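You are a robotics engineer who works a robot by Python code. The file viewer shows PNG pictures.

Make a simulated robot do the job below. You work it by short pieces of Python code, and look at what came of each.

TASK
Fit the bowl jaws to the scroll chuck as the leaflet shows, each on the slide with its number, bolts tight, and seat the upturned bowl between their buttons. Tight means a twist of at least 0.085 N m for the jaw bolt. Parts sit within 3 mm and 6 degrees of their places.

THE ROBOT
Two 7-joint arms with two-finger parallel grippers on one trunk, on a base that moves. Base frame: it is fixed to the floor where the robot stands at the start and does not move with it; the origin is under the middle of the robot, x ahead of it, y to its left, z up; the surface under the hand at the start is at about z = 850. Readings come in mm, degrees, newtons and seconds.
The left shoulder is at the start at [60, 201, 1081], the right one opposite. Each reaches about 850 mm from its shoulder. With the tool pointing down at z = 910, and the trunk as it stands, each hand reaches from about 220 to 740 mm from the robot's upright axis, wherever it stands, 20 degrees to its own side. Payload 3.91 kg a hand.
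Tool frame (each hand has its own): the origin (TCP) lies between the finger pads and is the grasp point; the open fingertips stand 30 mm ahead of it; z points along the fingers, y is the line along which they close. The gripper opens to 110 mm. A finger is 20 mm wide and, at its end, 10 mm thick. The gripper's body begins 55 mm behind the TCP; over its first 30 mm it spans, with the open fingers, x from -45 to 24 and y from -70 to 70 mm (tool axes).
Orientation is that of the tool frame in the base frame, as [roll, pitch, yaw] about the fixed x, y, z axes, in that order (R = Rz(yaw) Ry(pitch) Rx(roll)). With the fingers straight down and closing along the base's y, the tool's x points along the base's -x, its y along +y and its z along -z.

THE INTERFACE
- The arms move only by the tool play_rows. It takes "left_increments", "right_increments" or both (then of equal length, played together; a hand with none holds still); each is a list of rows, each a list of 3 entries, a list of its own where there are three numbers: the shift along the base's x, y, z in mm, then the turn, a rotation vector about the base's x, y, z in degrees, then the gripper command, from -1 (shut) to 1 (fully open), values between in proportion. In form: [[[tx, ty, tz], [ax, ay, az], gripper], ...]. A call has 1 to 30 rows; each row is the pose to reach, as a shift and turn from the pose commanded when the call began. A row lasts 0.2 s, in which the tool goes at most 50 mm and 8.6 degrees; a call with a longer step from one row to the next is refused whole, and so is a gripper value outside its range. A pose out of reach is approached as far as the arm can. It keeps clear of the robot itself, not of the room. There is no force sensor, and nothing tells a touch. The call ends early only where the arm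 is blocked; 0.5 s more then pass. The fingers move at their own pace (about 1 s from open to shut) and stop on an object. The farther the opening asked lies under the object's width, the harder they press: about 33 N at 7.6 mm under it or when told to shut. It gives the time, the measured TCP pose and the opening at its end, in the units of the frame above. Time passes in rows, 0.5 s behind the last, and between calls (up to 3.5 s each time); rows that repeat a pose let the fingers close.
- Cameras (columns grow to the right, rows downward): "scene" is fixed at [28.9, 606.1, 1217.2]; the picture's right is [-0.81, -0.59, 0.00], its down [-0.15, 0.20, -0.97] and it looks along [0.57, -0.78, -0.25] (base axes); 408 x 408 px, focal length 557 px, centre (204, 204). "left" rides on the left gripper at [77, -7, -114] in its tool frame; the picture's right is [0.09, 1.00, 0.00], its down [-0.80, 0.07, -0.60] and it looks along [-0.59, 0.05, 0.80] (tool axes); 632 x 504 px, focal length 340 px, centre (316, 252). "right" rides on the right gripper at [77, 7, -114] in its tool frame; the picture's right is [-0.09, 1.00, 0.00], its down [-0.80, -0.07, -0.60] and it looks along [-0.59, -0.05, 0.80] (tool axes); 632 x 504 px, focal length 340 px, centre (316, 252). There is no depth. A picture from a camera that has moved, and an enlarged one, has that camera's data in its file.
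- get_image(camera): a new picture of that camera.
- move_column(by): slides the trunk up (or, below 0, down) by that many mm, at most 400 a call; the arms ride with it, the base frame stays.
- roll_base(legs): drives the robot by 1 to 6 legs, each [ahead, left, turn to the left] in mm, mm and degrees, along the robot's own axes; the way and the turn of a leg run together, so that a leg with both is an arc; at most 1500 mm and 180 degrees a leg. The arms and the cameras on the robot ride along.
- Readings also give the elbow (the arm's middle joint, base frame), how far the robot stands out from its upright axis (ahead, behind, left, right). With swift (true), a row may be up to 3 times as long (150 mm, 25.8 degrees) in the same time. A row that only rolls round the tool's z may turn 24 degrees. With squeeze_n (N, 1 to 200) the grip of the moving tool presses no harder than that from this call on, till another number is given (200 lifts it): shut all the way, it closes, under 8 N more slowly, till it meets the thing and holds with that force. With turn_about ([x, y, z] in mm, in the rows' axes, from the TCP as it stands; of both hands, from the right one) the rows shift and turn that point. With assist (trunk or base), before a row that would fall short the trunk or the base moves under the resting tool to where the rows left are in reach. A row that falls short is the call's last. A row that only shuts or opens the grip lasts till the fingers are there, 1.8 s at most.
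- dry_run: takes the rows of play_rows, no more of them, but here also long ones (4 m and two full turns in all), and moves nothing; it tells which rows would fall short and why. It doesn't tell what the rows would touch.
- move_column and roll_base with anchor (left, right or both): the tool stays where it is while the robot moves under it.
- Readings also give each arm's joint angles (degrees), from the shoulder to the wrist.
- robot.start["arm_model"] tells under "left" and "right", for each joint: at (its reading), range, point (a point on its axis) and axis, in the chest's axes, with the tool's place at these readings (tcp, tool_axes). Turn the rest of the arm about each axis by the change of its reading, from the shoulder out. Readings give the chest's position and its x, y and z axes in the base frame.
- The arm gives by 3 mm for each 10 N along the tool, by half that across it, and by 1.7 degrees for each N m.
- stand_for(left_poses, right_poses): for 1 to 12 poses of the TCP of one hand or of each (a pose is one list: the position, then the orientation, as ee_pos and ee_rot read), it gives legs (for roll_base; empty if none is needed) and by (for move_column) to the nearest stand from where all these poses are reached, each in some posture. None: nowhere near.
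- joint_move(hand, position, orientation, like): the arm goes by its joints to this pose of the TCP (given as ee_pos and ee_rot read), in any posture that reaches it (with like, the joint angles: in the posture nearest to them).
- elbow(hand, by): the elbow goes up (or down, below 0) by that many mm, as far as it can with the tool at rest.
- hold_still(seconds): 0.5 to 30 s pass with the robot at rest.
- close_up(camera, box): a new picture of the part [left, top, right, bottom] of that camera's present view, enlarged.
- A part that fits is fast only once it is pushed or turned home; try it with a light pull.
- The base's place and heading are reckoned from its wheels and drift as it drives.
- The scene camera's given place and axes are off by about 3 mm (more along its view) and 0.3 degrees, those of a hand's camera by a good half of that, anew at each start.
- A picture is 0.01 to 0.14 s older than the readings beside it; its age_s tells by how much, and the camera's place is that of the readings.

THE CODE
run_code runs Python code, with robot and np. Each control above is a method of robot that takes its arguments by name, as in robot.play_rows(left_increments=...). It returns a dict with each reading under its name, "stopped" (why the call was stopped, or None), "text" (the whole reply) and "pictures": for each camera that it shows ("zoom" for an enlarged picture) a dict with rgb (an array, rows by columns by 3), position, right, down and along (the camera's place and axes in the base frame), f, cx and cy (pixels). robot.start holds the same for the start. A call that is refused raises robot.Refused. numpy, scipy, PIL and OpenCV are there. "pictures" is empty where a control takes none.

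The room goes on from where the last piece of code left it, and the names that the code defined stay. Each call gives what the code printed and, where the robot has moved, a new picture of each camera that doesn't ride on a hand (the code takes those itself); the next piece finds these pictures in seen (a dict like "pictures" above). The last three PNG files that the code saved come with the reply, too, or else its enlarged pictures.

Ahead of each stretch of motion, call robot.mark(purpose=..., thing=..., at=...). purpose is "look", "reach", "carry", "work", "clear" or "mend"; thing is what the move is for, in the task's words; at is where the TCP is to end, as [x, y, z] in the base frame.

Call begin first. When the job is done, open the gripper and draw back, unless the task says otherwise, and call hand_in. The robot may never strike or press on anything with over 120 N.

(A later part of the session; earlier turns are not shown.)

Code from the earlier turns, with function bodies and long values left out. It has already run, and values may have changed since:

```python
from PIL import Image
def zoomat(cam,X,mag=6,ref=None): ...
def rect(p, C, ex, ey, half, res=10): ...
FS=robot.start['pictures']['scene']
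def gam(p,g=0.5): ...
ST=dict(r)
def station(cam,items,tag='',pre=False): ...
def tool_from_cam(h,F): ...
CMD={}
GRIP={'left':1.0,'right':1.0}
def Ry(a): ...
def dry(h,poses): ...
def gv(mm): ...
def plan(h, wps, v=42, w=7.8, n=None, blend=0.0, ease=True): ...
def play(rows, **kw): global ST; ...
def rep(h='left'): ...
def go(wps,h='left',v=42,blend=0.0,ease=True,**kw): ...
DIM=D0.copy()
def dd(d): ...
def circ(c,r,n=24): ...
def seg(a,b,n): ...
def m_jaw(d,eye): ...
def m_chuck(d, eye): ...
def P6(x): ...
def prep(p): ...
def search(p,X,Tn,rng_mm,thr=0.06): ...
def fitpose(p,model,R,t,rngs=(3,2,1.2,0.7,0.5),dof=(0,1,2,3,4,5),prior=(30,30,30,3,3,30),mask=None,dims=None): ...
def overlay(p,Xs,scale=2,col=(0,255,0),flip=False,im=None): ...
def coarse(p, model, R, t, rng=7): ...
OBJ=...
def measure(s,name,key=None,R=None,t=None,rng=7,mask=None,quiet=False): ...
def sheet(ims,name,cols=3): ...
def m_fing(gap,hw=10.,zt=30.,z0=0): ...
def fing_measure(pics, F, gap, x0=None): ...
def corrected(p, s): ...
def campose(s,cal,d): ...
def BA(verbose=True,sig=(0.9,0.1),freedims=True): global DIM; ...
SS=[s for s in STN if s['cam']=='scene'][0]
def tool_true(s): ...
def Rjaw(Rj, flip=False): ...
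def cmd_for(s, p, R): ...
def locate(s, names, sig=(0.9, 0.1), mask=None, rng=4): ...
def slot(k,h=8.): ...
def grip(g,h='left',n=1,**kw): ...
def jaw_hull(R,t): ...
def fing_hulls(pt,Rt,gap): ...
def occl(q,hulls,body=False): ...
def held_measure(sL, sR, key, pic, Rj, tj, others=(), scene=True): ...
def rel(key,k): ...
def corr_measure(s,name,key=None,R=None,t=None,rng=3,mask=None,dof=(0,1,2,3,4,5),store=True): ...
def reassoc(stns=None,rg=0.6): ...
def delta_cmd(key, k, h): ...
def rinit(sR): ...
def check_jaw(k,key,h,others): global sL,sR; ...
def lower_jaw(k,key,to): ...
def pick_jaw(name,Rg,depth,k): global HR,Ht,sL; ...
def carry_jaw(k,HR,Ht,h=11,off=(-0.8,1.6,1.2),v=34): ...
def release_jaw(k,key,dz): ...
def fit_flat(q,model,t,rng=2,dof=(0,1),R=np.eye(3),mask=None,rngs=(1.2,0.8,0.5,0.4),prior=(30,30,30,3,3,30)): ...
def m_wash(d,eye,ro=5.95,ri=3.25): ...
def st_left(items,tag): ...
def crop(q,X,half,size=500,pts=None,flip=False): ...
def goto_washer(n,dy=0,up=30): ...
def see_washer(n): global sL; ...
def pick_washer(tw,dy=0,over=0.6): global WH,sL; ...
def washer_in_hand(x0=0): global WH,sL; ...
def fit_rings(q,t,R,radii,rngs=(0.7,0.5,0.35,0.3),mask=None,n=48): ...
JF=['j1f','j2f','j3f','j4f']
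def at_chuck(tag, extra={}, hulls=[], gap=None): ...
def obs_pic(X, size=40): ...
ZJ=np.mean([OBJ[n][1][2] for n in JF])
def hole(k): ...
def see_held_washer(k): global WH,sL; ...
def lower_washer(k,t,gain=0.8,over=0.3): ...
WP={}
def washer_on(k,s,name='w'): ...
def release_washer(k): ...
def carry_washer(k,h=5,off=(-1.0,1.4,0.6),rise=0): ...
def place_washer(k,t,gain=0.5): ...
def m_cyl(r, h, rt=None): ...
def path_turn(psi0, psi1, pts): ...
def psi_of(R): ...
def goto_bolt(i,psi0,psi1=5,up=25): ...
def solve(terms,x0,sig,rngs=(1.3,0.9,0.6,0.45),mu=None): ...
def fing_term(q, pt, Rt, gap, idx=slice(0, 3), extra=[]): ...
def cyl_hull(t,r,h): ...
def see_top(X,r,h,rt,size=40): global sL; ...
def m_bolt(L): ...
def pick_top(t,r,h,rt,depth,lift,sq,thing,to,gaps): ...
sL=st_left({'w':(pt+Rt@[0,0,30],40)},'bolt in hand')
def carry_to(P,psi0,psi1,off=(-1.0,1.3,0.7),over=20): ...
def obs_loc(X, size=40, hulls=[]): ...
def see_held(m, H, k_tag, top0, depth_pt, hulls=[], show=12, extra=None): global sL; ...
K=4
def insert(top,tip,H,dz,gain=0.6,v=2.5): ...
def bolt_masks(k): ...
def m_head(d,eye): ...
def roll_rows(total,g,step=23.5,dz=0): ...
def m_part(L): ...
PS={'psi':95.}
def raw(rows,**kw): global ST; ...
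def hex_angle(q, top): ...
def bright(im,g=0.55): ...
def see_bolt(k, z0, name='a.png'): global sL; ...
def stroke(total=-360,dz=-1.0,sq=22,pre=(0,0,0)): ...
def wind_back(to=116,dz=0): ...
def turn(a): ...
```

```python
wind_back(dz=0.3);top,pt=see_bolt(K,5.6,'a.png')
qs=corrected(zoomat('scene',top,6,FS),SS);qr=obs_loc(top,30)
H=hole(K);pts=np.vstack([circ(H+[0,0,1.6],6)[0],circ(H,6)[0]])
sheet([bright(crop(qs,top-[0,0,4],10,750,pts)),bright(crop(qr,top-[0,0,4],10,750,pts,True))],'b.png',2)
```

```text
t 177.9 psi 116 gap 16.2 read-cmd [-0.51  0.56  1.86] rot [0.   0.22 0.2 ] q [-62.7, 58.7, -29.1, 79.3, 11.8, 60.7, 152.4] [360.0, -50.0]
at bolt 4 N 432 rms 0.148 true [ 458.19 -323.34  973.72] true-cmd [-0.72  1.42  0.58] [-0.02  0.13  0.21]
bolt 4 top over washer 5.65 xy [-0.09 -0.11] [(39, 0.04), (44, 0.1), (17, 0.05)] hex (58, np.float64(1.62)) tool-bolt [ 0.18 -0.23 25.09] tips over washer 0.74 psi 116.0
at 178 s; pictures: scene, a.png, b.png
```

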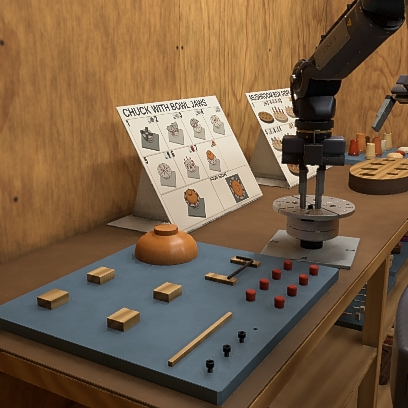

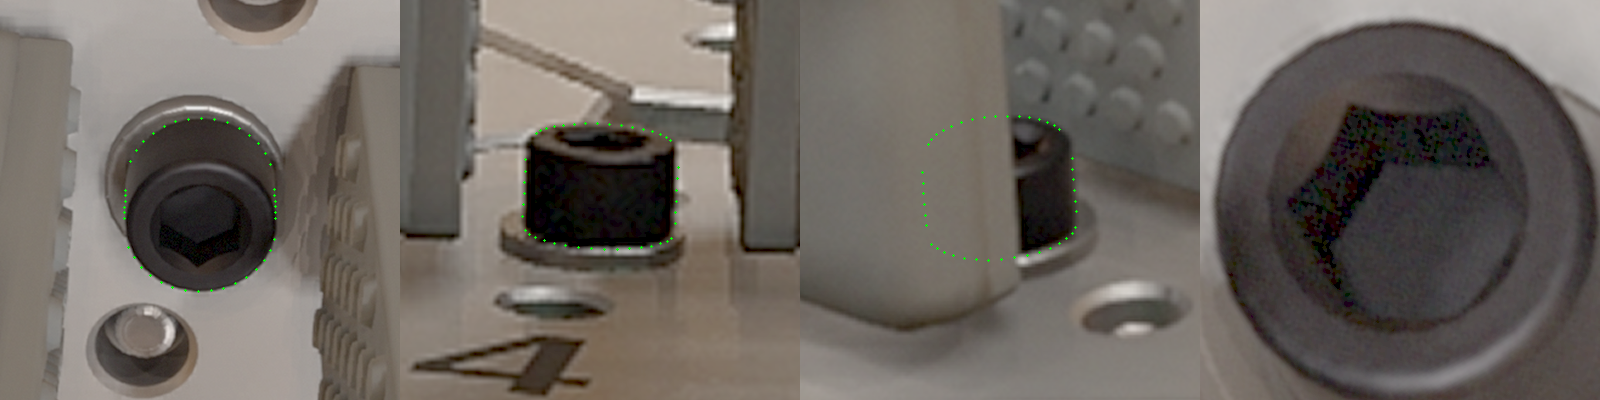

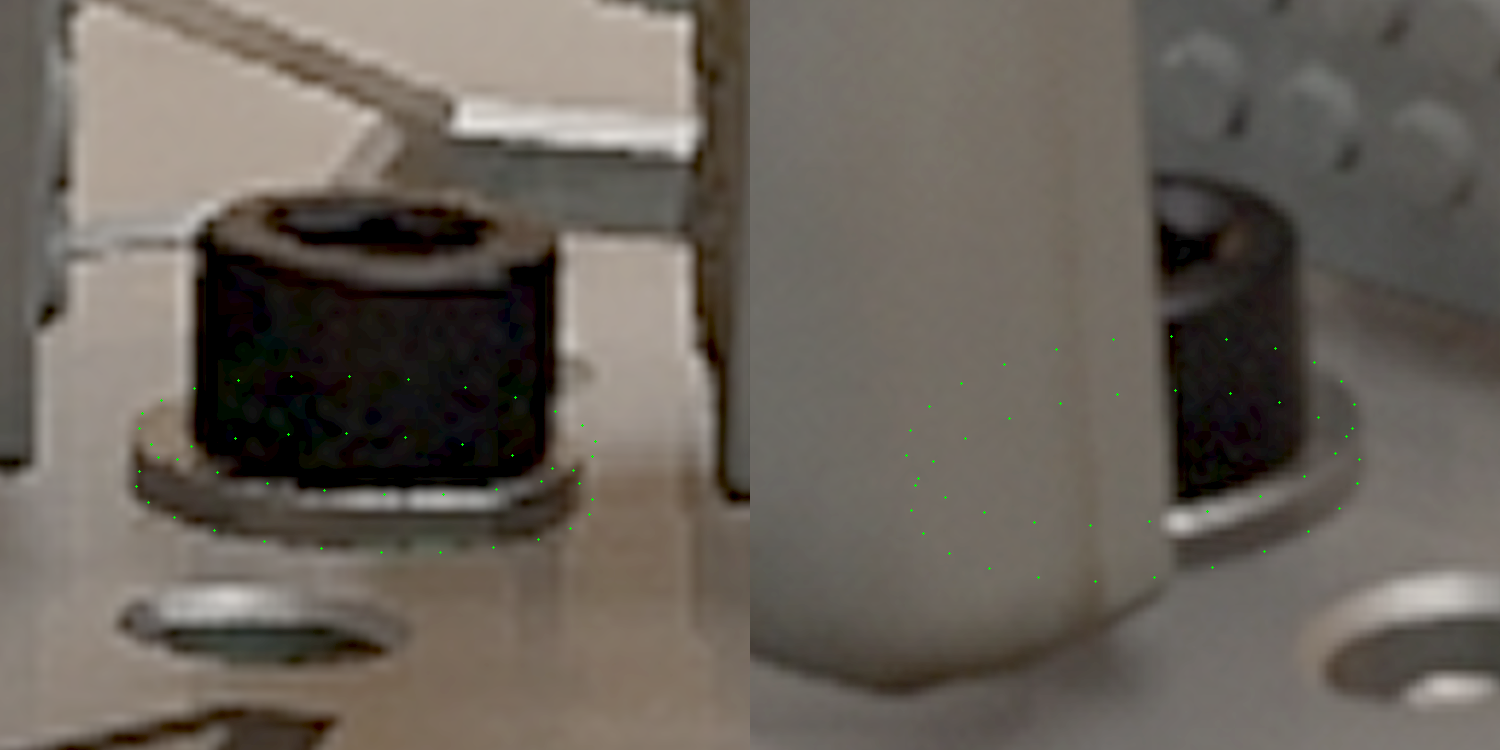

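```python
grip(-1,squeeze_n=200)
top,pt=see_bolt(K,5.6,'c.png')
turn(-45);top,pt=see_bolt(K,5.6,'a.png')
turn(-45);top,pt=see_bolt(K,5.6,'b.png')
```

```text
gap 8.5 t 178.6
at bolt 4 N 437 rms 0.146 true [ 458.24 -323.55  974.29] true-cmd [-0.66  1.21  1.15] [0.01 0.22 0.15]
bolt 4 top over washer 5.58 xy [-0.1  -0.15] [(23, 0.02), (21, 0.05), (0, None)] hex (55, np.float64(1.44)) tool-bolt [ 0.24 -0.4  25.74] tips over washer 1.31 psi 116.0
t 179.8 psi 71 gap 8.5 read-cmd [-1.21  0.86  0.76] rot [-0.16  0.16 -0.1 ] q [-56.5, 56.3, -18.5, 79.4, 1.6, 60.0, 114.1] [320.0, -90.0]
at bolt 4 N 384 rms 0.154 true [ 458.17 -323.25  974.08] true-cmd [-0.73  1.51  0.94] [-0.29  0.38 -0.04]
bolt 4 top over washer 5.6 xy [-0.16 -0.25] [(22, 0.15), (6, 0.11), (23, 0.17)] hex (12, np.float64(1.39)) tool-bolt [ 0.24  0.   25.5 ] tips over washer 1.1 psi 71.0
t 181.0 psi 26 gap 8.8 read-cmd [-2.11  1.76  1.76] rot [0.09 0.27 0.3 ] q [-50.3, 55.2, -8.1, 79.2, -8.3, 60.5, 76.2] [280.0, -140.0]
at bolt 4 N 404 rms 0.131 true [ 458.76 -322.82  973.66] true-cmd [-0.15  1.94  0.52] [-0.24  0.49  0.35]
bolt 4 top over washer 5.32 xy [-0.01 -0.23] [(24, 0.07), (0, None), (7, 0.24)] hex (41, np.float64(1.52)) tool-bolt [ 0.67  0.41 25.35] tips over washer 0.68 psi 26.0
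at 181 s; pictures: scene, c.png, a.png, b.png
```

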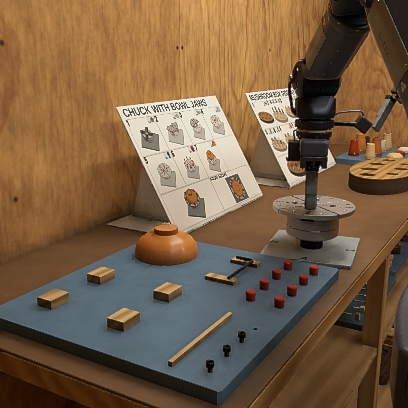

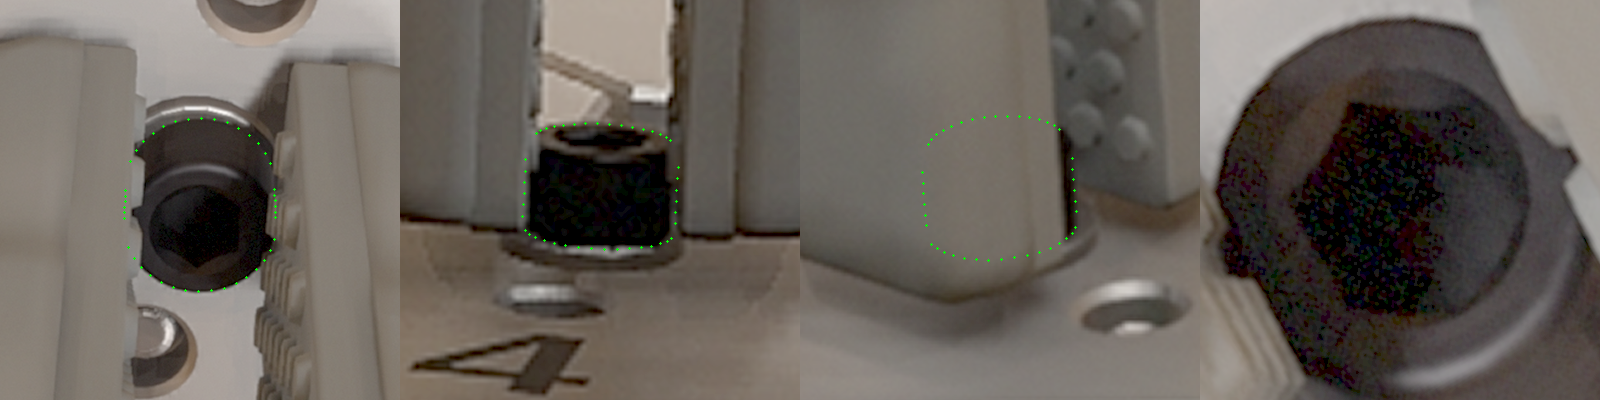

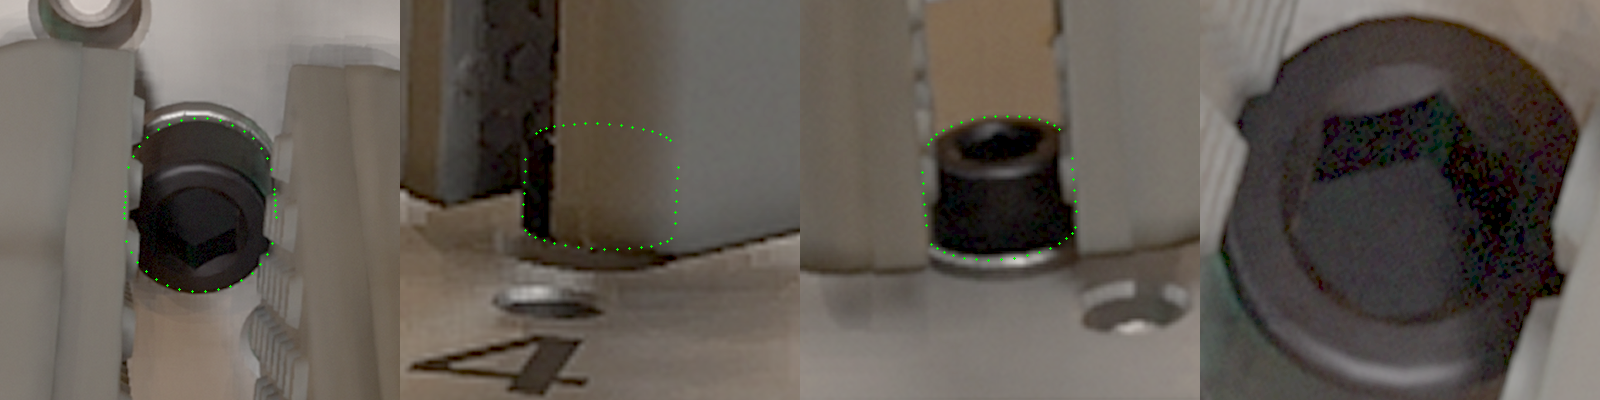

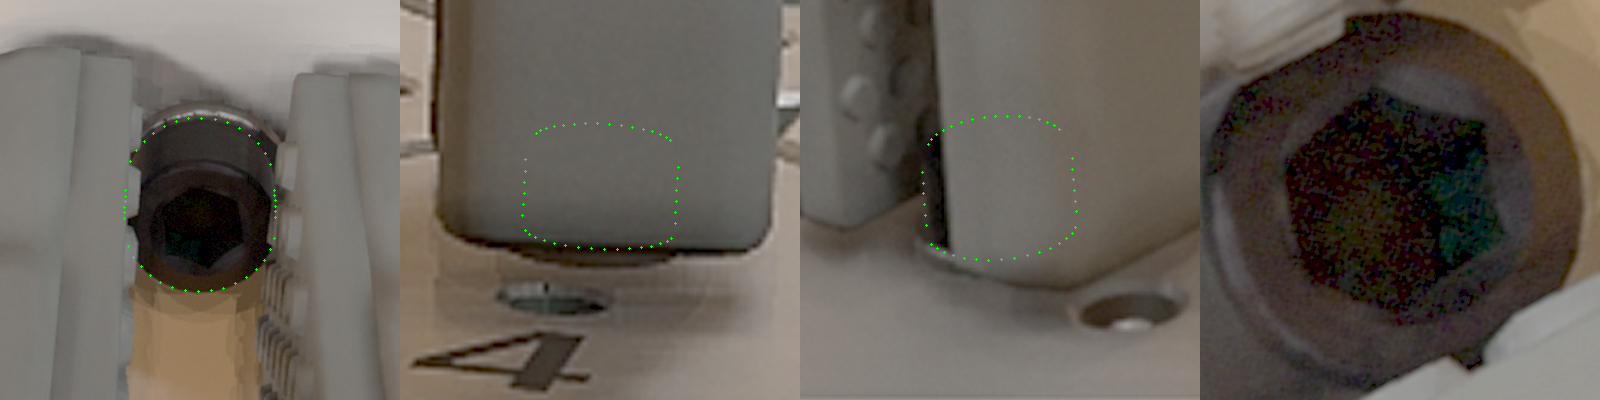

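```python
turn(-40);top,pt=see_bolt(K,5.4,'a.png')
```

```text
t 182.0 psi -14 gap 8.7 read-cmd [-1.91  1.46  1.56] rot [ 0.32  0.02 -0.  ] q [-44.8, 55.0, 1.0, 79.2, -17.0, 61.6, 41.7] [240.0, -180.0]
at bolt 4 N 341 rms 0.13 true [ 458.69 -323.55  974.  ] true-cmd [-0.22  1.21  0.85] [0.39 0.01 0.  ]
bolt 4 top over washer 9.05 xy [-2.04  0.13] [(21, 0.05), (8, 0.4), (0, None)] hex (35, np.float64(1.46)) tool-bolt [ 2.63 -0.68 21.96] tips over washer 1.01 psi -14.0
at 182 s; pictures: scene, a.png
```

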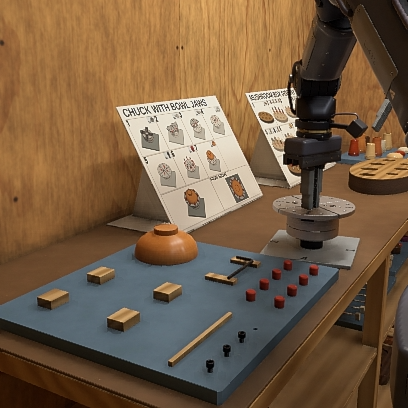

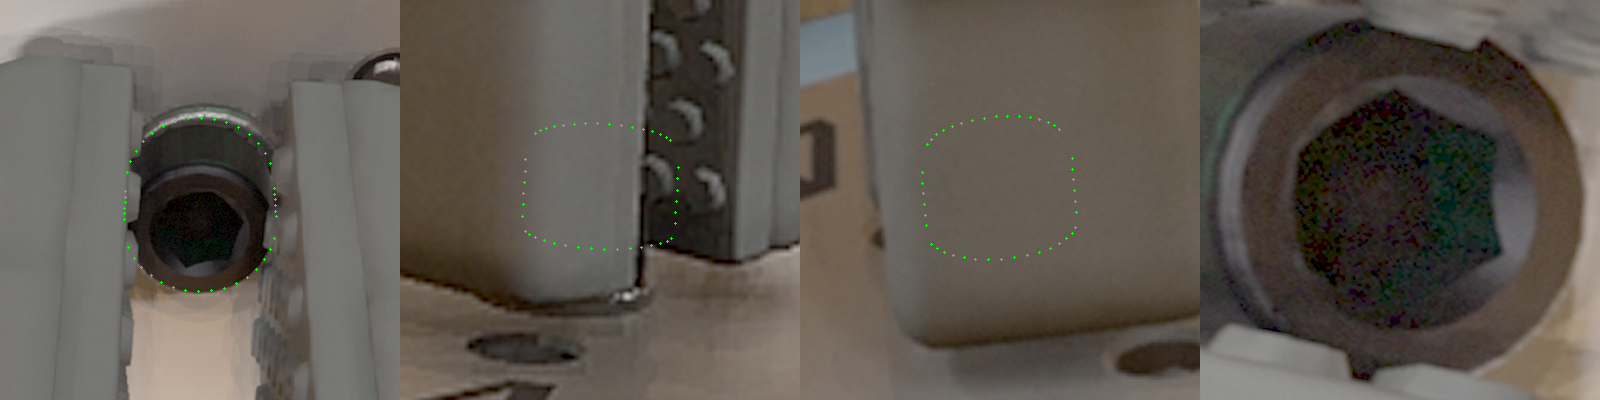

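```python
z0=tool_true(sL)[0][2];c0=CMD['left'][0][2]
raw([[[0,0,0],[0,0,0],-1]]*3+[[[0,0,1.5*i],[0,0,0],-1] for i in(1,2,3)],squeeze_n=5)
hs=[cyl_hull(hole(j)+[0,0,14],7,14) for j in(1,2,3,4)]
sL=at_chuck('pull',{'w':(hole(K)+[0,0,7],40)},hulls=hs);pt,Rt=tool_true(sL)
print('commanded rise',CMD['left'][0][2]-c0,'true rise',pt[2]-z0)
qs=corrected(zoomat('scene',hole(K),6,FS),SS);qr=obs_loc(hole(K),45)
X=np.vstack([m_jaw(DIM,None)[0]@OBJ[n][0].T+OBJ[n][1] for n in JF])
sheet([bright(crop(qs,hole(K),30,700,X)),bright(crop(qr,hole(K),25,700,X,True))],'a.png',2)
```

```text
t 184.3 psi -14 gap 0.0 read-cmd [-0.91  1.06  0.66] rot [0.17 0.27 0.3 ] q [-44.8, 54.6, 1.2, 78.9, -16.6, 62.4, 41.6] [240.0, -180.0]
at pull N 376 rms 0.134 true [ 458.35 -323.71  978.64] true-cmd [-0.55  1.06  1.  ] [0.28 0.29 0.24]
commanded rise 4.5 true rise 4.6430294777296695
at 184 s; pictures: scene, a.png
```

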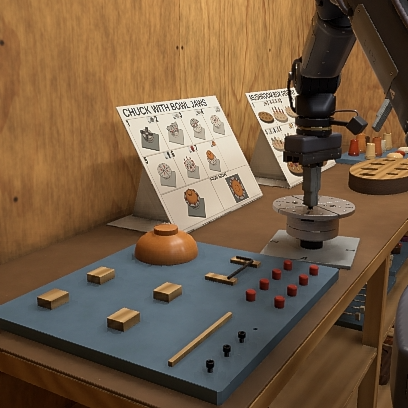

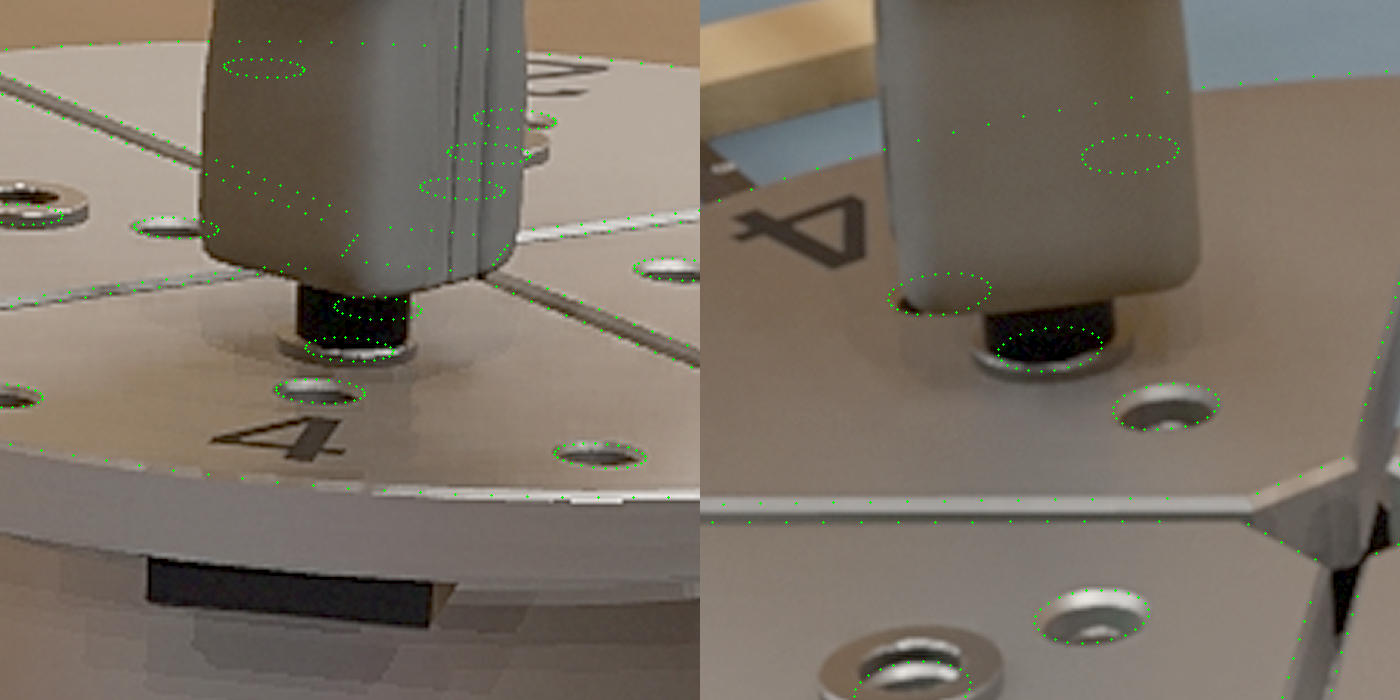

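```python
def m_cyl2(r,h,ch=0.55):
    def m(d,eye):
        e=np.r_[eye[:2],0]/np.hypot(*eye[:2]);n=np.array([-e[1],e[0],0]);steep=eye[2]>np.hypot(*eye[:2])
        a=circ((0,0,-ch),r,36) if steep else circ((0,0,-0.05),r-ch*0.8,36);k=a[0]@e<-0.15*r;X=[a[0][k]];Tn=[a[1][k]]
        b=circ((0,0,-h),r,36);k=b[0]@e>0.2*r;X.append(b[0][k]);Tn.append(b[1][k])
        for s in(1,-1):
            c=seg(s*r*n+[0,0,-ch-0.6],s*r*n+[0,0,-h+0.3],7);X.append(c[0]);Tn.append(c[1])
        return np.vstack(X),np.vstack(Tn)
    return m
m_cyl=lambda r,h,rt=None:m_cyl2(r,h,0.55 if rt is None else rt)
def pick_top(t,r,h,rt,depth,lift,sq,thing,to,gaps):
    pt,Rt=tool_true(sL);p0,R0_=CMD['left'];e=pt-t;p1=p0-0.7*np.r_[e[:2],0];dz=e[2]-(30-depth)
    go([(p1-[0,0,dz*0.5],R0_,None,5),(p1-[0,0,dz],R0_,None,3)])
    t=see_top(t,r,h,rt);e=tool_true(sL)[0]-t-[0,0,30-depth];print('grip error',e)
    if np.hypot(*e[:2])>0.8 or abs(e[2])>0.8:
        p0=CMD['left'][0];play({'left':[(p0-0.6*e,R0_,GRIP['left'])]})
    grip(-1,squeeze_n=sq)
    assert gaps[0]<ST['left_finger_gap']<gaps[1]
    robot.mark(purpose='carry',thing=thing,at=[float(v) for v in to])
    go([(CMD['left'][0]+[0,0,lift],R0_,None,8)])
tb=goto_bolt(1,PS['psi'],up=22)
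```

```text
left t 188.7 cmd [365.81  59.73 914.05] cam-tcp [-2.02  0.43  0.68] rot [ 0.04  0.21 -0.08] read [-1.11  1.27  0.05] gap 22.2 q [-11.1, 18.8, -18.6, 131.9, -27.9, 31.0, 22.5] trunk [-525.0, 65.0]
shift [-0.02  0.03  1.07 -0.48  0.96] [(46, 0.07), (9, 0.25), (19, 0.02)] part [364.03  62.19 881.15] tool [364.31  60.9  915.89] true-cmd [-1.49  1.16  1.84]
at 189 s; pictures: scene, a.png
```

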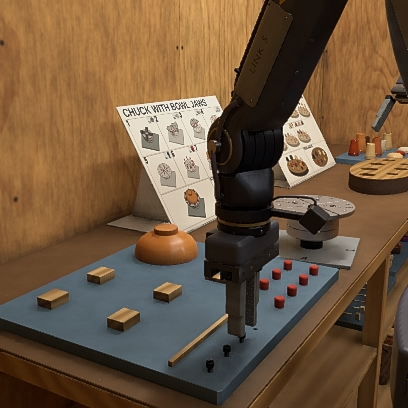

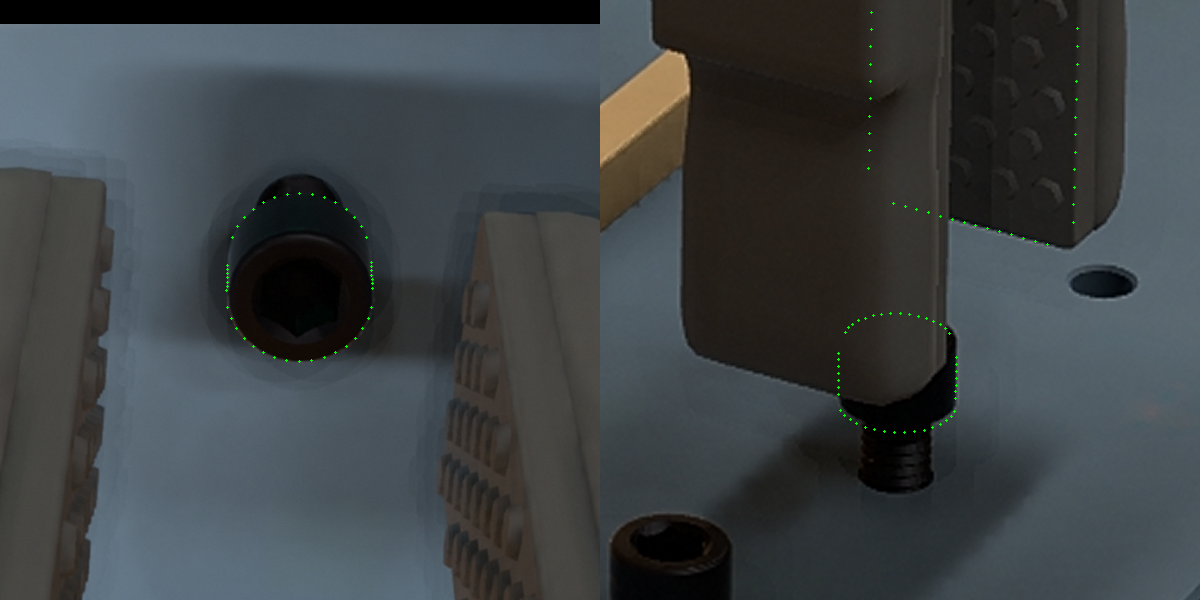

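```python
LB=15.7
def m_bolt(L):
    def m(d,eye):
        X,Tn=m_part(L-1.2)(0,eye);e=np.r_[eye[:2],0]/np.hypot(*eye[:2]);n=np.array([-e[1],e[0],0]);X=[X];Tn=[Tn];steep=eye[2]>np.hypot(*eye[:2])
        for s in(1,-1):
            c=seg(s*2.85*n+[0,0,-14],s*2.85*n+[0,0,-6-L+1.2],8);X.append(c[0]);Tn.append(c[1])
        b=circ((0,0,-6-L+1.2),2.85,24) if steep else circ((0,0,-6-L),2.1,24);k=b[0]@e>0.3;X.append(b[0][k]);Tn.append(b[1][k])
        return np.vstack(X),np.vstack(Tn)
    return m
DONE=[4]
def bolt_hulls(): return [cyl_hull(hole(j)+[0,0,8],7,8) for j in(1,2,3,4)]
def bolt_over(k,tb):
    global K
    K=k
    pick_top(tb,4.9,6,None,5.2,20,20,'jaw bolt',hole(k)+[0,0,37],(6,11))
    carry_to(WP[k]*[1,1,0]+[0,0,ZJ+1.6+4+LB+6+24.7],5,116,off=(-0.7,1.4,0.6));PS['psi']=116.
    return see_held(m_bolt(LB),WP[k],'bolt over %d'%k,24.7,LB+6,hulls=bolt_hulls(),show=16)
top,tip=bolt_over(1,tb)
```

```text
left t 189.9 cmd [365.61  60.64 904.11] cam-tcp [-1.76  1.55  1.07] rot [-0.05  0.23 -0.08] read [-2.51  0.96  0.69] gap 22.2 q [-10.3, 20.6, -19.1, 132.3, -28.5, 28.6, 22.4] trunk [-525.0, 65.0]
shift [-0.34  1.17  1.27  0.08 -0.01] [(46, 0.05), (0, None), (19, 0.01)] part [364.11  62.18 881.15] tool [363.59  63.21 906.38] true-cmd [-2.02  2.58  2.28]
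grip error [-0.52  1.03  0.44]
gap 8.4 t 191.7
left t 192.8 cmd [365.92  60.02 923.84] cam-tcp [-0.98  0.43  0.78] rot [ 0.32  0.04 -0.12] read [-0.42  1.18  0.66] gap 8.4 q [-12.1, 16.9, -18.7, 131.7, -28.0, 33.3, 22.7] trunk [-525.0, 65.0]
left t 197.1 cmd [ 433.22 -368.85  992.78] cam-tcp [-1.38 -0.4  -1.61] rot [-0.04  0.03  0.14] read [-1.32  0.05 -1.58] gap 8.4 q [-63.1, 59.0, -21.0, 74.1, 5.6, 64.4, 162.3] trunk [-525.0, 65.0]
at bolt over 1 N 434 rms 0.144 true [ 432.81 -368.22  992.08] true-cmd [-0.41  0.63 -0.7 ] [-0.14  0.36  0.13]
fit [-0.13  0.39  0.33 -0.32 -0.15] [(45, 0.04), (56, 0.21), (36, 0.11)] in hand [-0.41 -0.05 24.37] top-H [ 0.   -0.45 24.73] tip-H [ 0.06 -0.57  3.03] gap 8.4
at 197 s; pictures: scene, a.png
```

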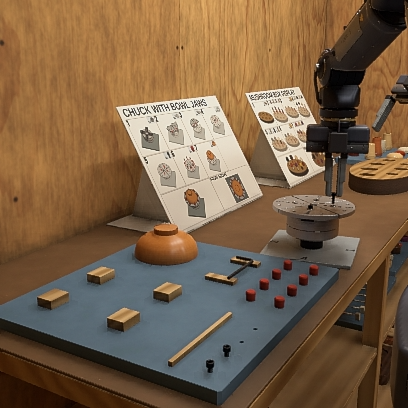

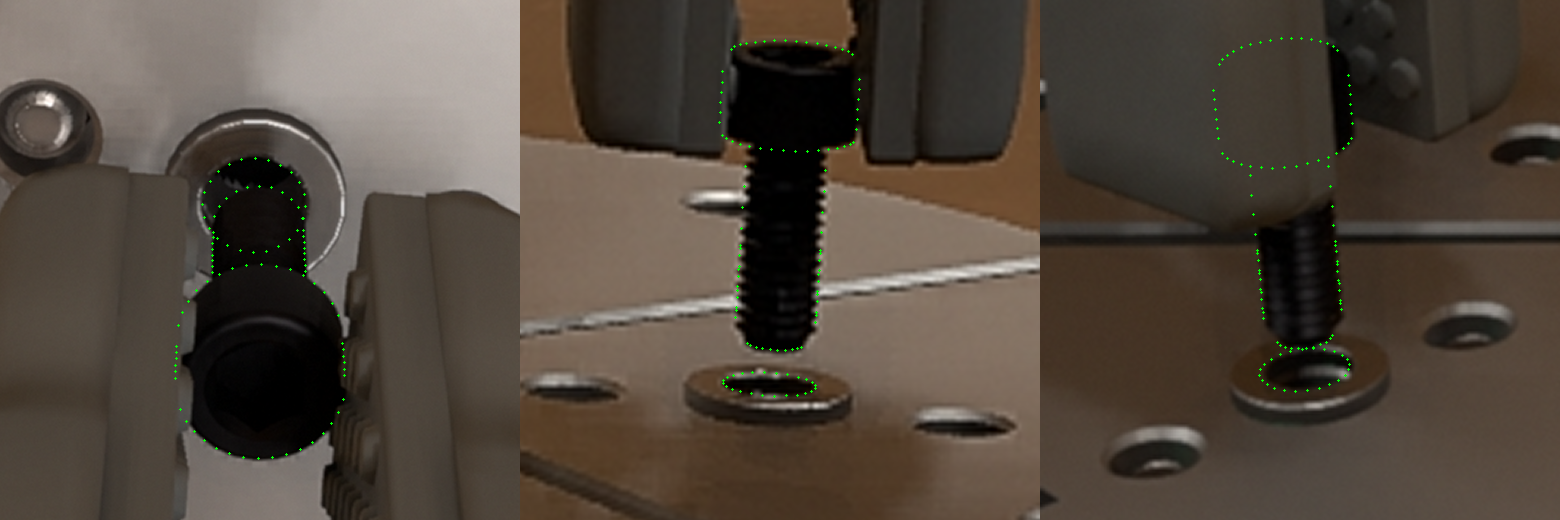

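```python
def start_bolt(k,top,tip):
    Hc=hole(k)+[0,0,1.6];H=0.5*(WP[k]+Hc);z=top[2]-Hc[2]
    insert(top,tip,H,z-18.5,gain=0.55)
    top,tip=see_held(m_part(11),Hc,'bolt entered',24.4,16,hulls=bolt_hulls(),show=14)
    z=top[2]-Hc[2];assert z<20.2
    e=(top+tip)/2-Hc;p0,R0_=CMD['left'];p1=p0-0.55*np.r_[e[:2],0]
    go([(p1-[0,0,z-10.5+1.2],R0_,None,2.5)])
    top,pt=see_bolt(k,10.5,'b.png');assert top[2]-Hc[2]<11.3
    robot.mark(purpose='work',thing='jaw bolt',at=(hole(k)+[0,0,32]).tolist())
    raw(roll_rows(-360,-1,dz=-0.9))
    wind_back(dz=0.9)
    return see_bolt(k,9.5,'c.png')
top,pt=start_bolt(K,top,tip)
```

```text
left t 199.1 cmd [ 433.31 -368.56  986.56] cam-tcp [-1.96  1.82  0.23] rot [-0.05  0.05 -0.01] read [-0.11  1.26 -0.06] gap 8.4 q [-62.9, 59.2, -21.0, 74.8, 5.7, 63.5, 162.1] trunk [-525.0, 65.0]
at bolt entered N 433 rms 0.142 true [ 432.84 -366.65  986.85] true-cmd [-0.47  1.91  0.29] [-0.13  0.36  0.09]
fit [-0.17  0.41 -0.09  0.1  -0.6 ] [(18, 0.04), (30, 0.12), (6, 0.1)] in hand [-0.45 -0.03 24.49] top-H [-0.41  1.18 19.37] tip-H [-0.24  1.2   3.37] gap 8.4
left t 200.8 cmd [ 433.49 -369.22  976.48] cam-tcp [-0.65  2.35  0.81] rot [ 0.1  -0.03  0.15] read [0.21 1.62 1.72] gap 8.4 q [-62.8, 60.0, -20.9, 75.1, 5.8, 62.4, 162.1] trunk [-525.0, 65.0]
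at bolt 1 N 386 rms 0.152 true [ 433.01 -367.08  978.03] true-cmd [-0.48  2.14  1.55] [0.   0.29 0.18]
bolt 1 top over washer 10.42 xy [0.11 0.06] [(21, 0.04), (34, 0.18), (10, 0.07)] hex (56, np.float64(1.31)) tool-bolt [-0.03  0.33 24.63] tips over washer 5.05 psi 116.0
t 204.6 psi -244 gap 8.4 read-cmd [-2.39  1.52  1.42] rot [0.31 0.04 0.1 ] q [-23.8, 70.3, 51.0, 74.9, -59.4, 81.2, -160.4] [10.0, -360.0]
t 209.3 psi 116 gap 15.8 read-cmd [-0.79  1.12  1.32] rot [-0.13  0.27  0.4 ] q [-62.1, 60.0, -20.0, 75.0, 5.2, 62.4, 162.7] [360.0, -40.0]
at bolt 1 N 383 rms 0.151 true [ 433.28 -367.53  977.73] true-cmd [-0.21  1.68  1.25] [-0.27  0.51  0.47]
bolt 1 top over washer 9.54 xy [ 0.12 -0.  ] [(44, 0.06), (60, 0.15), (26, 0.08)] hex (58, np.float64(1.46)) tool-bolt [ 0.22 -0.07 25.22] tips over washer 4.75 psi 116.0
at 209 s; pictures: scene, a.png, b.png, c.png
```

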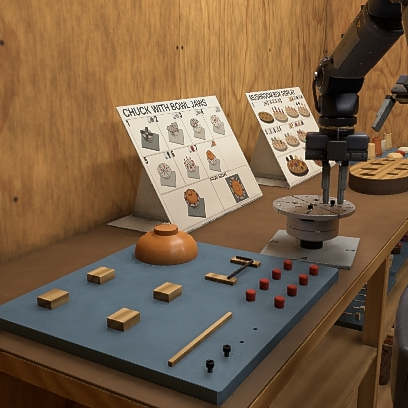

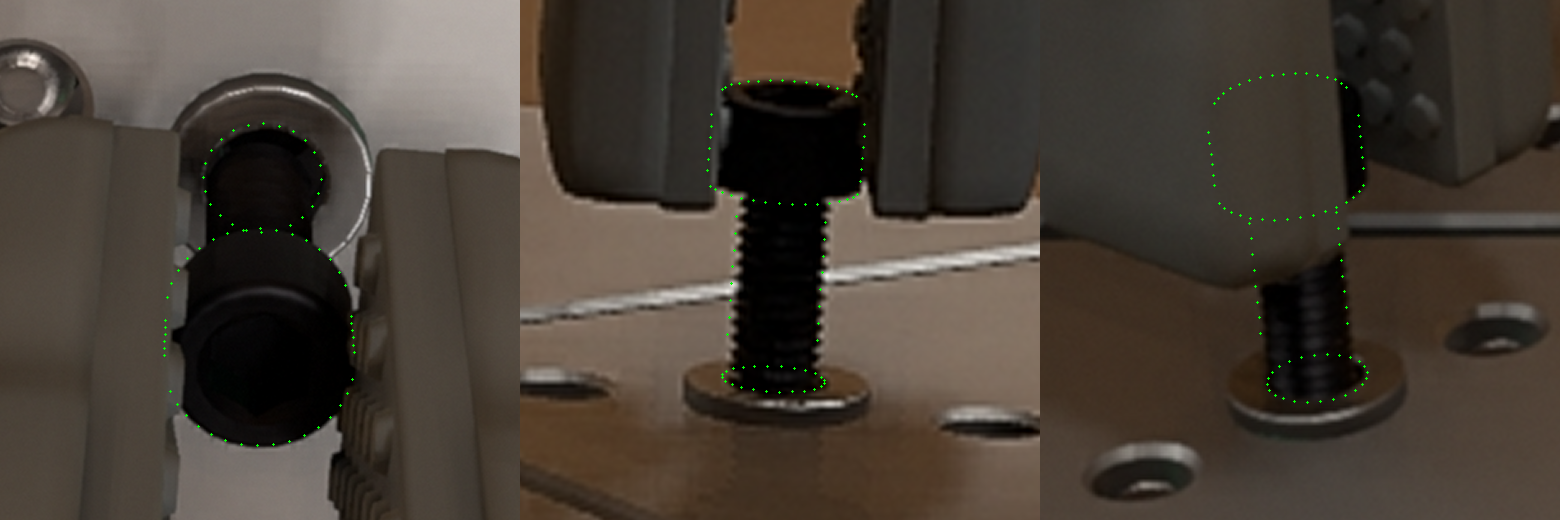

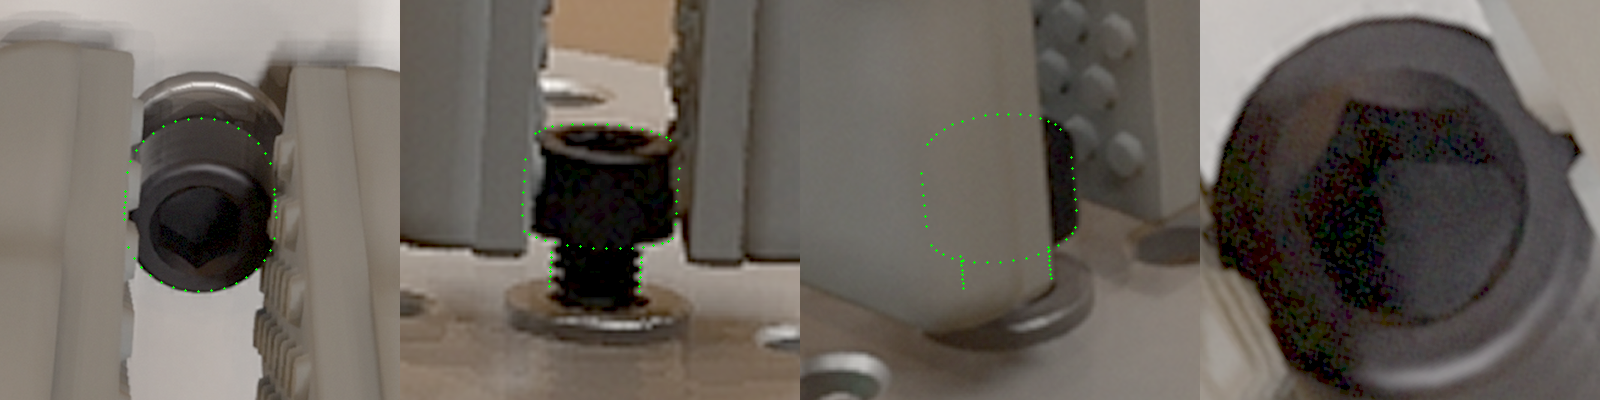

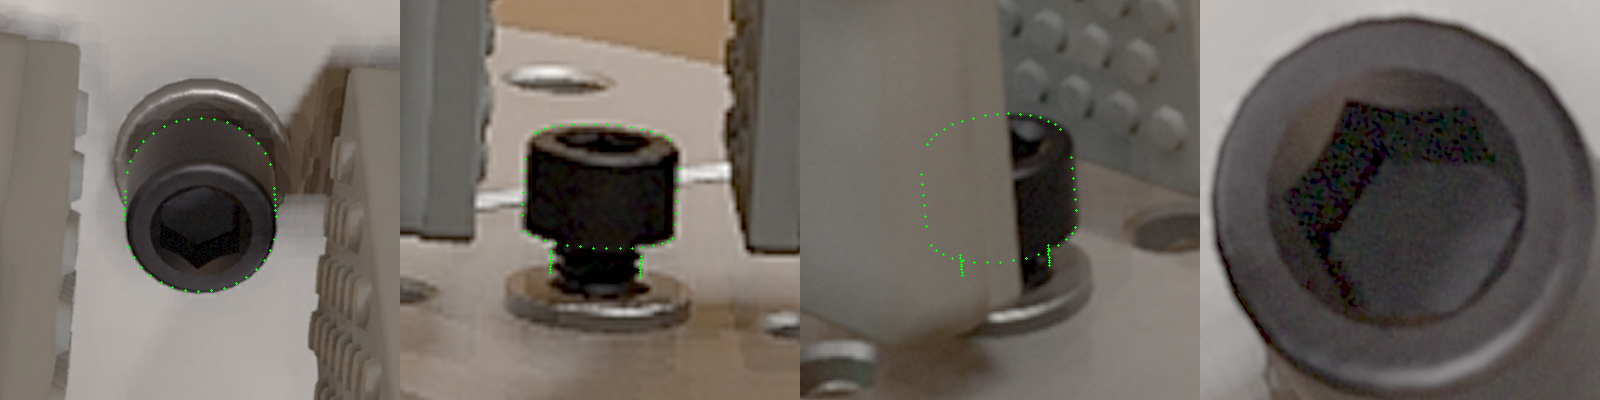

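```python
stroke(sq=200);top,pt=see_bolt(K,8.55,'a.png');z0=pt[2];c0=CMD['left'][0][2]
raw([[[0,0,-2.0*i],[0,0,0],-1] for i in(1,2,3,4)])
top,pt=see_bolt(K,8.55,'b.png');print('commanded',CMD['left'][0][2]-c0,'true',pt[2]-z0)
```

```text
t 213.7 psi -244 gap 8.3 read-cmd [-1.99  2.62  0.72] rot [0.18 0.09 0.1 ] q [-23.5, 70.4, 51.2, 75.0, -59.4, 81.2, -160.4] [10.0, -360.0]
at bolt 1 N 367 rms 0.146 true [ 432.88 -367.1   976.03] true-cmd [-0.62  2.12  0.55] [-0.    0.26  0.2 ]
bolt 1 top over washer 8.45 xy [ 0.18 -0.01] [(21, 0.06), (18, 0.15), (11, 0.07)] hex (54, np.float64(1.37)) tool-bolt [-0.23  0.38 24.6 ] tips over washer 3.05 psi -244.0
t 214.7 psi -244 gap 8.3 read-cmd [-2.09  2.82  8.62] rot [-0.   -0.22  0.  ] q [-23.5, 70.3, 51.1, 75.3, -59.7, 80.7, -160.1] [10.0, -360.0]
at bolt 1 N 380 rms 0.15 true [ 432.85 -366.93  976.04] true-cmd [-0.65  2.29  8.56] [-0.22 -0.03  0.19]
bolt 1 top over washer 8.31 xy [0.14 0.07] [(20, 0.04), (16, 0.08), (10, 0.08)] hex (59, np.float64(1.4)) tool-bolt [-0.23  0.47 24.75] tips over washer 3.06 psi -244.0
commanded -8.0 true 0.011614909084869396
at 215 s; pictures: scene, a.png, b.png
```

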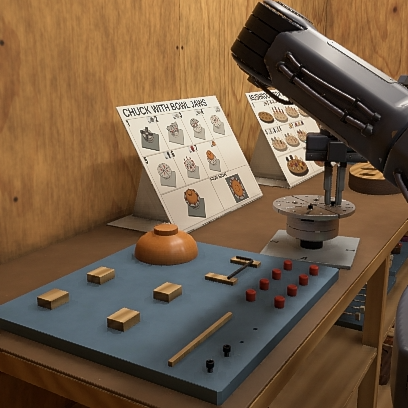

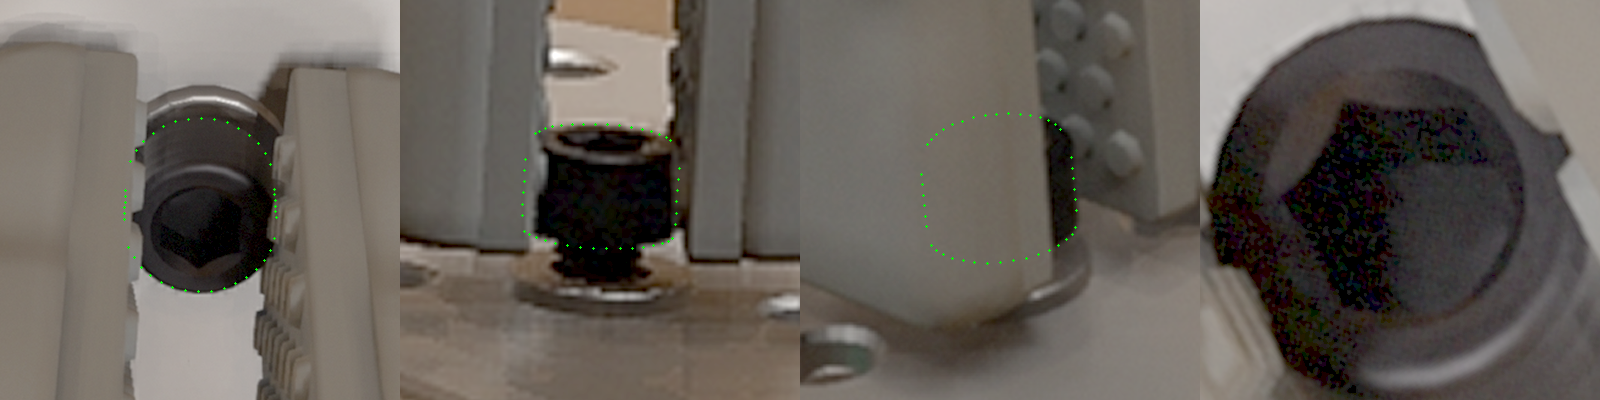

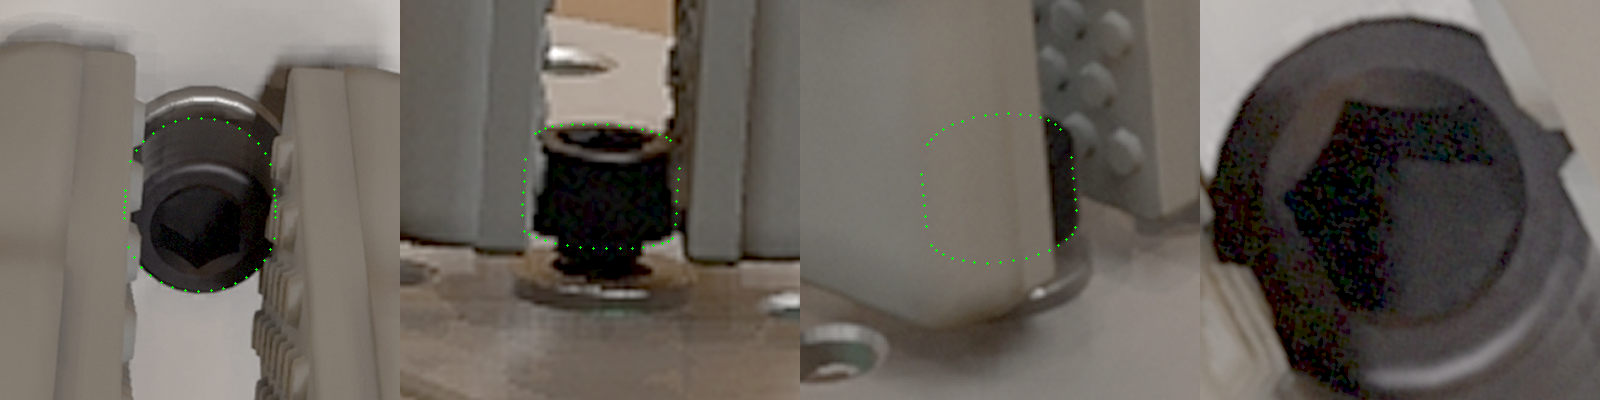

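```python
raw([[[0,0,2.0*i],[0,0,0],-1] for i in(1,2,3,4)])
def hex_now(k,z0=5.45):
    s=at_chuck('hex',{'w':(hole(k)+[0,0,7],40)},hulls=bolt_hulls());q=corrected(s['pics']['w'],s);pt,Rt=tool_true(s);t0=hole(k)+[0,0,1.6+z0]
    X,Tn=m_part(0)(0,q['position']-t0);x,st=solve([(q,lambda x:(X+t0+np.r_[x,0],Tn),occl(q,fing_hulls(pt,Rt,ST['left_finger_gap']+1)))],np.zeros(2),[.4,.4])
    top=t0+np.r_[x,0];a=hex_angle(q,top);print('hex',a,'xy',x,'tips over washer',round(pt[2]-30-ZJ-1.6,2))
    return a[0],bright(Image.fromarray(rect(q,top,[1,0,0],[0,1,0],5,30)),0.4)
def run_down(k,z):
    # strokes of up to 390 degrees until the head is about at its seat; ends gripping
    while True:
        need=(z-5.42)*360+15
        wind_back(to=146,dz=0.0)
        top,pt=see_bolt(k,z,'a.png');z=0.5*(z+top[2]-ZJ-1.6);need=(z-5.42)*360+15
        tips=pt[2]-30-ZJ-1.6;a=min(390,need);want=z-4.6
        pre=np.r_[-0.6*(pt-top)[:2]*(np.hypot(*(pt-top)[:2])>0.6),(want-tips)*0.7*(abs(want-tips)>0.5)]
        last=need<=390
        stroke(total=-a,dz=-(a-(15 if last else 0))/360,sq=200,pre=pre);z-=a/360
        if last: return
def tighten(k):
    h,im=hex_now(k);ims=[im]
    for i in range(6):
        if PS['psi']-40<-246:
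            wind_back(to=PS['psi']+130);grip(-1,squeeze_n=200)
        turn(-40);h2,im=hex_now(k);ims.append(im);adv=(h-h2+10)%60-10;h=h2;print('bolt went on by',adv)
        if adv<9: break
    sheet(ims,'b.png',len(ims))
run_down(K,8.48);tighten(K)
```

```text
t 215.7 psi -244 gap 8.3 read-cmd [-1.99  2.72  0.62] rot [-0.09 -0.04 -0.  ] q [-23.5, 70.2, 51.1, 75.3, -59.4, 80.8, -160.4] [10.0, -360.0]
t 220.3 psi 146 gap 16.1 read-cmd [-0.79  1.22  1.02] rot [-0.25  0.17  0.4 ] q [-78.4, 70.8, -52.5, 75.4, 38.3, 69.2, 172.5] [360.0, -10.0]
at bolt 1 N 438 rms 0.149 true [ 431.96 -368.09  976.2 ] true-cmd [-1.53  1.12  0.71] [-0.38  0.14  0.37]
bolt 1 top over washer 8.5 xy [ 0.15 -0.02] [(42, 0.03), (19, 0.1), (0, None)] hex (59, np.float64(1.3)) tool-bolt [-1.12 -0.61 24.71] tips over washer 3.22 psi 146.0
t 225.4 psi -244 gap 8.7 read-cmd [-0.76  1.55  0.33] rot [-0.14 -0.18 -0.2 ] q [-32.5, 62.8, 32.0, 75.6, -43.0, 71.0, -168.1] [10.0, -360.0]
t 229.9 psi 146 gap 15.6 read-cmd [-0.26  1.85  0.53] rot [-0.19  0.25  0.2 ] q [-78.9, 71.7, -54.1, 75.3, 39.9, 70.0, 171.2] [360.0, -10.0]
at bolt 1 N 440 rms 0.148 true [ 433.36 -366.96  975.47] true-cmd [-0.8   1.89  0.59] [-0.29  0.2   0.25]
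bolt 1 top over washer 7.48 xy [ 0.17 -0.07] [(39, 0.04), (9, 0.11), (0, None)] hex (28, np.float64(1.37)) tool-bolt [ 0.27  0.57 25.  ] tips over washer 2.48 psi 146.0
t 234.5 psi -244 gap 8.5 read-cmd [-1.4   2.    0.81] rot [ 0.18  0.09 -0.  ] q [-33.1, 62.8, 31.1, 75.0, -42.1, 71.2, -168.6] [10.0, -360.0]
t 239.0 psi 146 gap 16.1 read-cmd [-1.2   3.2   0.21] rot [ 0.3  -0.08  0.4 ] q [-78.8, 71.8, -53.6, 75.4, 39.2, 69.5, 171.8] [360.0, -10.0]
at bolt 1 N 435 rms 0.148 true [ 432.94 -366.9   973.56] true-cmd [-1.06  2.29 -0.23] [ 0.08 -0.02  0.3 ]
bolt 1 top over washer 5.75 xy [-0.1   0.08] [(41, 0.06), (12, 0.07), (0, None)] hex (58, np.float64(1.31)) tool-bolt [ 0.11  0.48 24.83] tips over washer 0.58 psi 146.0
t 242.7 psi -97 gap 8.6 read-cmd [-1.3   3.4   1.03] rot [-0.03 -0.2   0.27] q [-50.7, 58.3, -0.1, 75.5, -14.2, 62.5, -38.4] [150.0, -250.0]
at hex N 450 rms 0.148 true [ 433.04 -367.76  974.5 ] true-cmd [-0.96  1.43  0.74] [ 0.01 -0.02  0.13]
hex (59, np.float64(1.33)) xy [ 0.12 -0.07] tips over washer 1.52
t 243.6 psi -137 gap 7.8 read-cmd [-0.3   1.4   2.63] rot [ 0.35 -0.09  0.17] q [-45.3, 58.8, 9.2, 75.2, -22.9, 64.5, -73.0] [110.0, -290.0]
at hex N 469 rms 0.142 true [ 433.49 -367.26  974.73] true-cmd [-0.51  1.94  0.96] [ 0.34 -0.18  0.23]
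hex (44, np.float64(1.48)) xy [ 0.09 -0.04] tips over washer 1.75
bolt went on by 15
t 244.6 psi -177 gap 7.8 read-cmd [-0.1   1.    2.73] rot [0.   0.   0.27] q [-40.0, 59.8, 18.3, 75.3, -30.8, 66.5, -108.0] [70.0, -330.0]
at hex N 465 rms 0.141 true [ 433.64 -367.41  974.9 ] true-cmd [-0.36  1.79  1.13] [-0.08 -0.09  0.45]
hex (5, np.float64(1.33)) xy [0.03 0.04] tips over washer 1.91
bolt went on by 39
t 245.6 psi -217 gap 7.9 read-cmd [-1.8   1.7   1.93] rot [-0.18 -0.24  0.17] q [-35.4, 61.4, 26.6, 75.5, -38.4, 68.9, -143.7] [30.0, -360.0]
at hex N 427 rms 0.154 true [ 433.42 -367.77  975.11] true-cmd [-0.58  1.43  1.34] [-0.3  -0.23  0.34]
hex (27, np.float64(1.38)) xy [-0.01  0.01] tips over washer 2.13
bolt went on by 38
t 248.3 psi -87 gap 15.8 read-cmd [-1.8   2.1   1.43] rot [0.3  0.01 0.27] q [-51.8, 58.6, -2.0, 75.0, -12.4, 62.8, -29.5] [160.0, -240.0]
gap 7.8 t 249.3
t 250.3 psi -127 gap 8.6 read-cmd [-1.    2.1   1.33] rot [0.2  0.1  0.37] q [-46.2, 58.8, 7.6, 75.0, -21.1, 64.4, -64.0] [120.0, -280.0]
at hex N 460 rms 0.144 true [ 433.31 -367.48  974.88] true-cmd [-0.69  1.72  1.12] [0.3  0.15 0.5 ]
hex (19, np.float64(1.37)) xy [ 0.1  -0.02] tips over washer 1.9
bolt went on by 8
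at 250 s; pictures: scene, a.png, b.png
```

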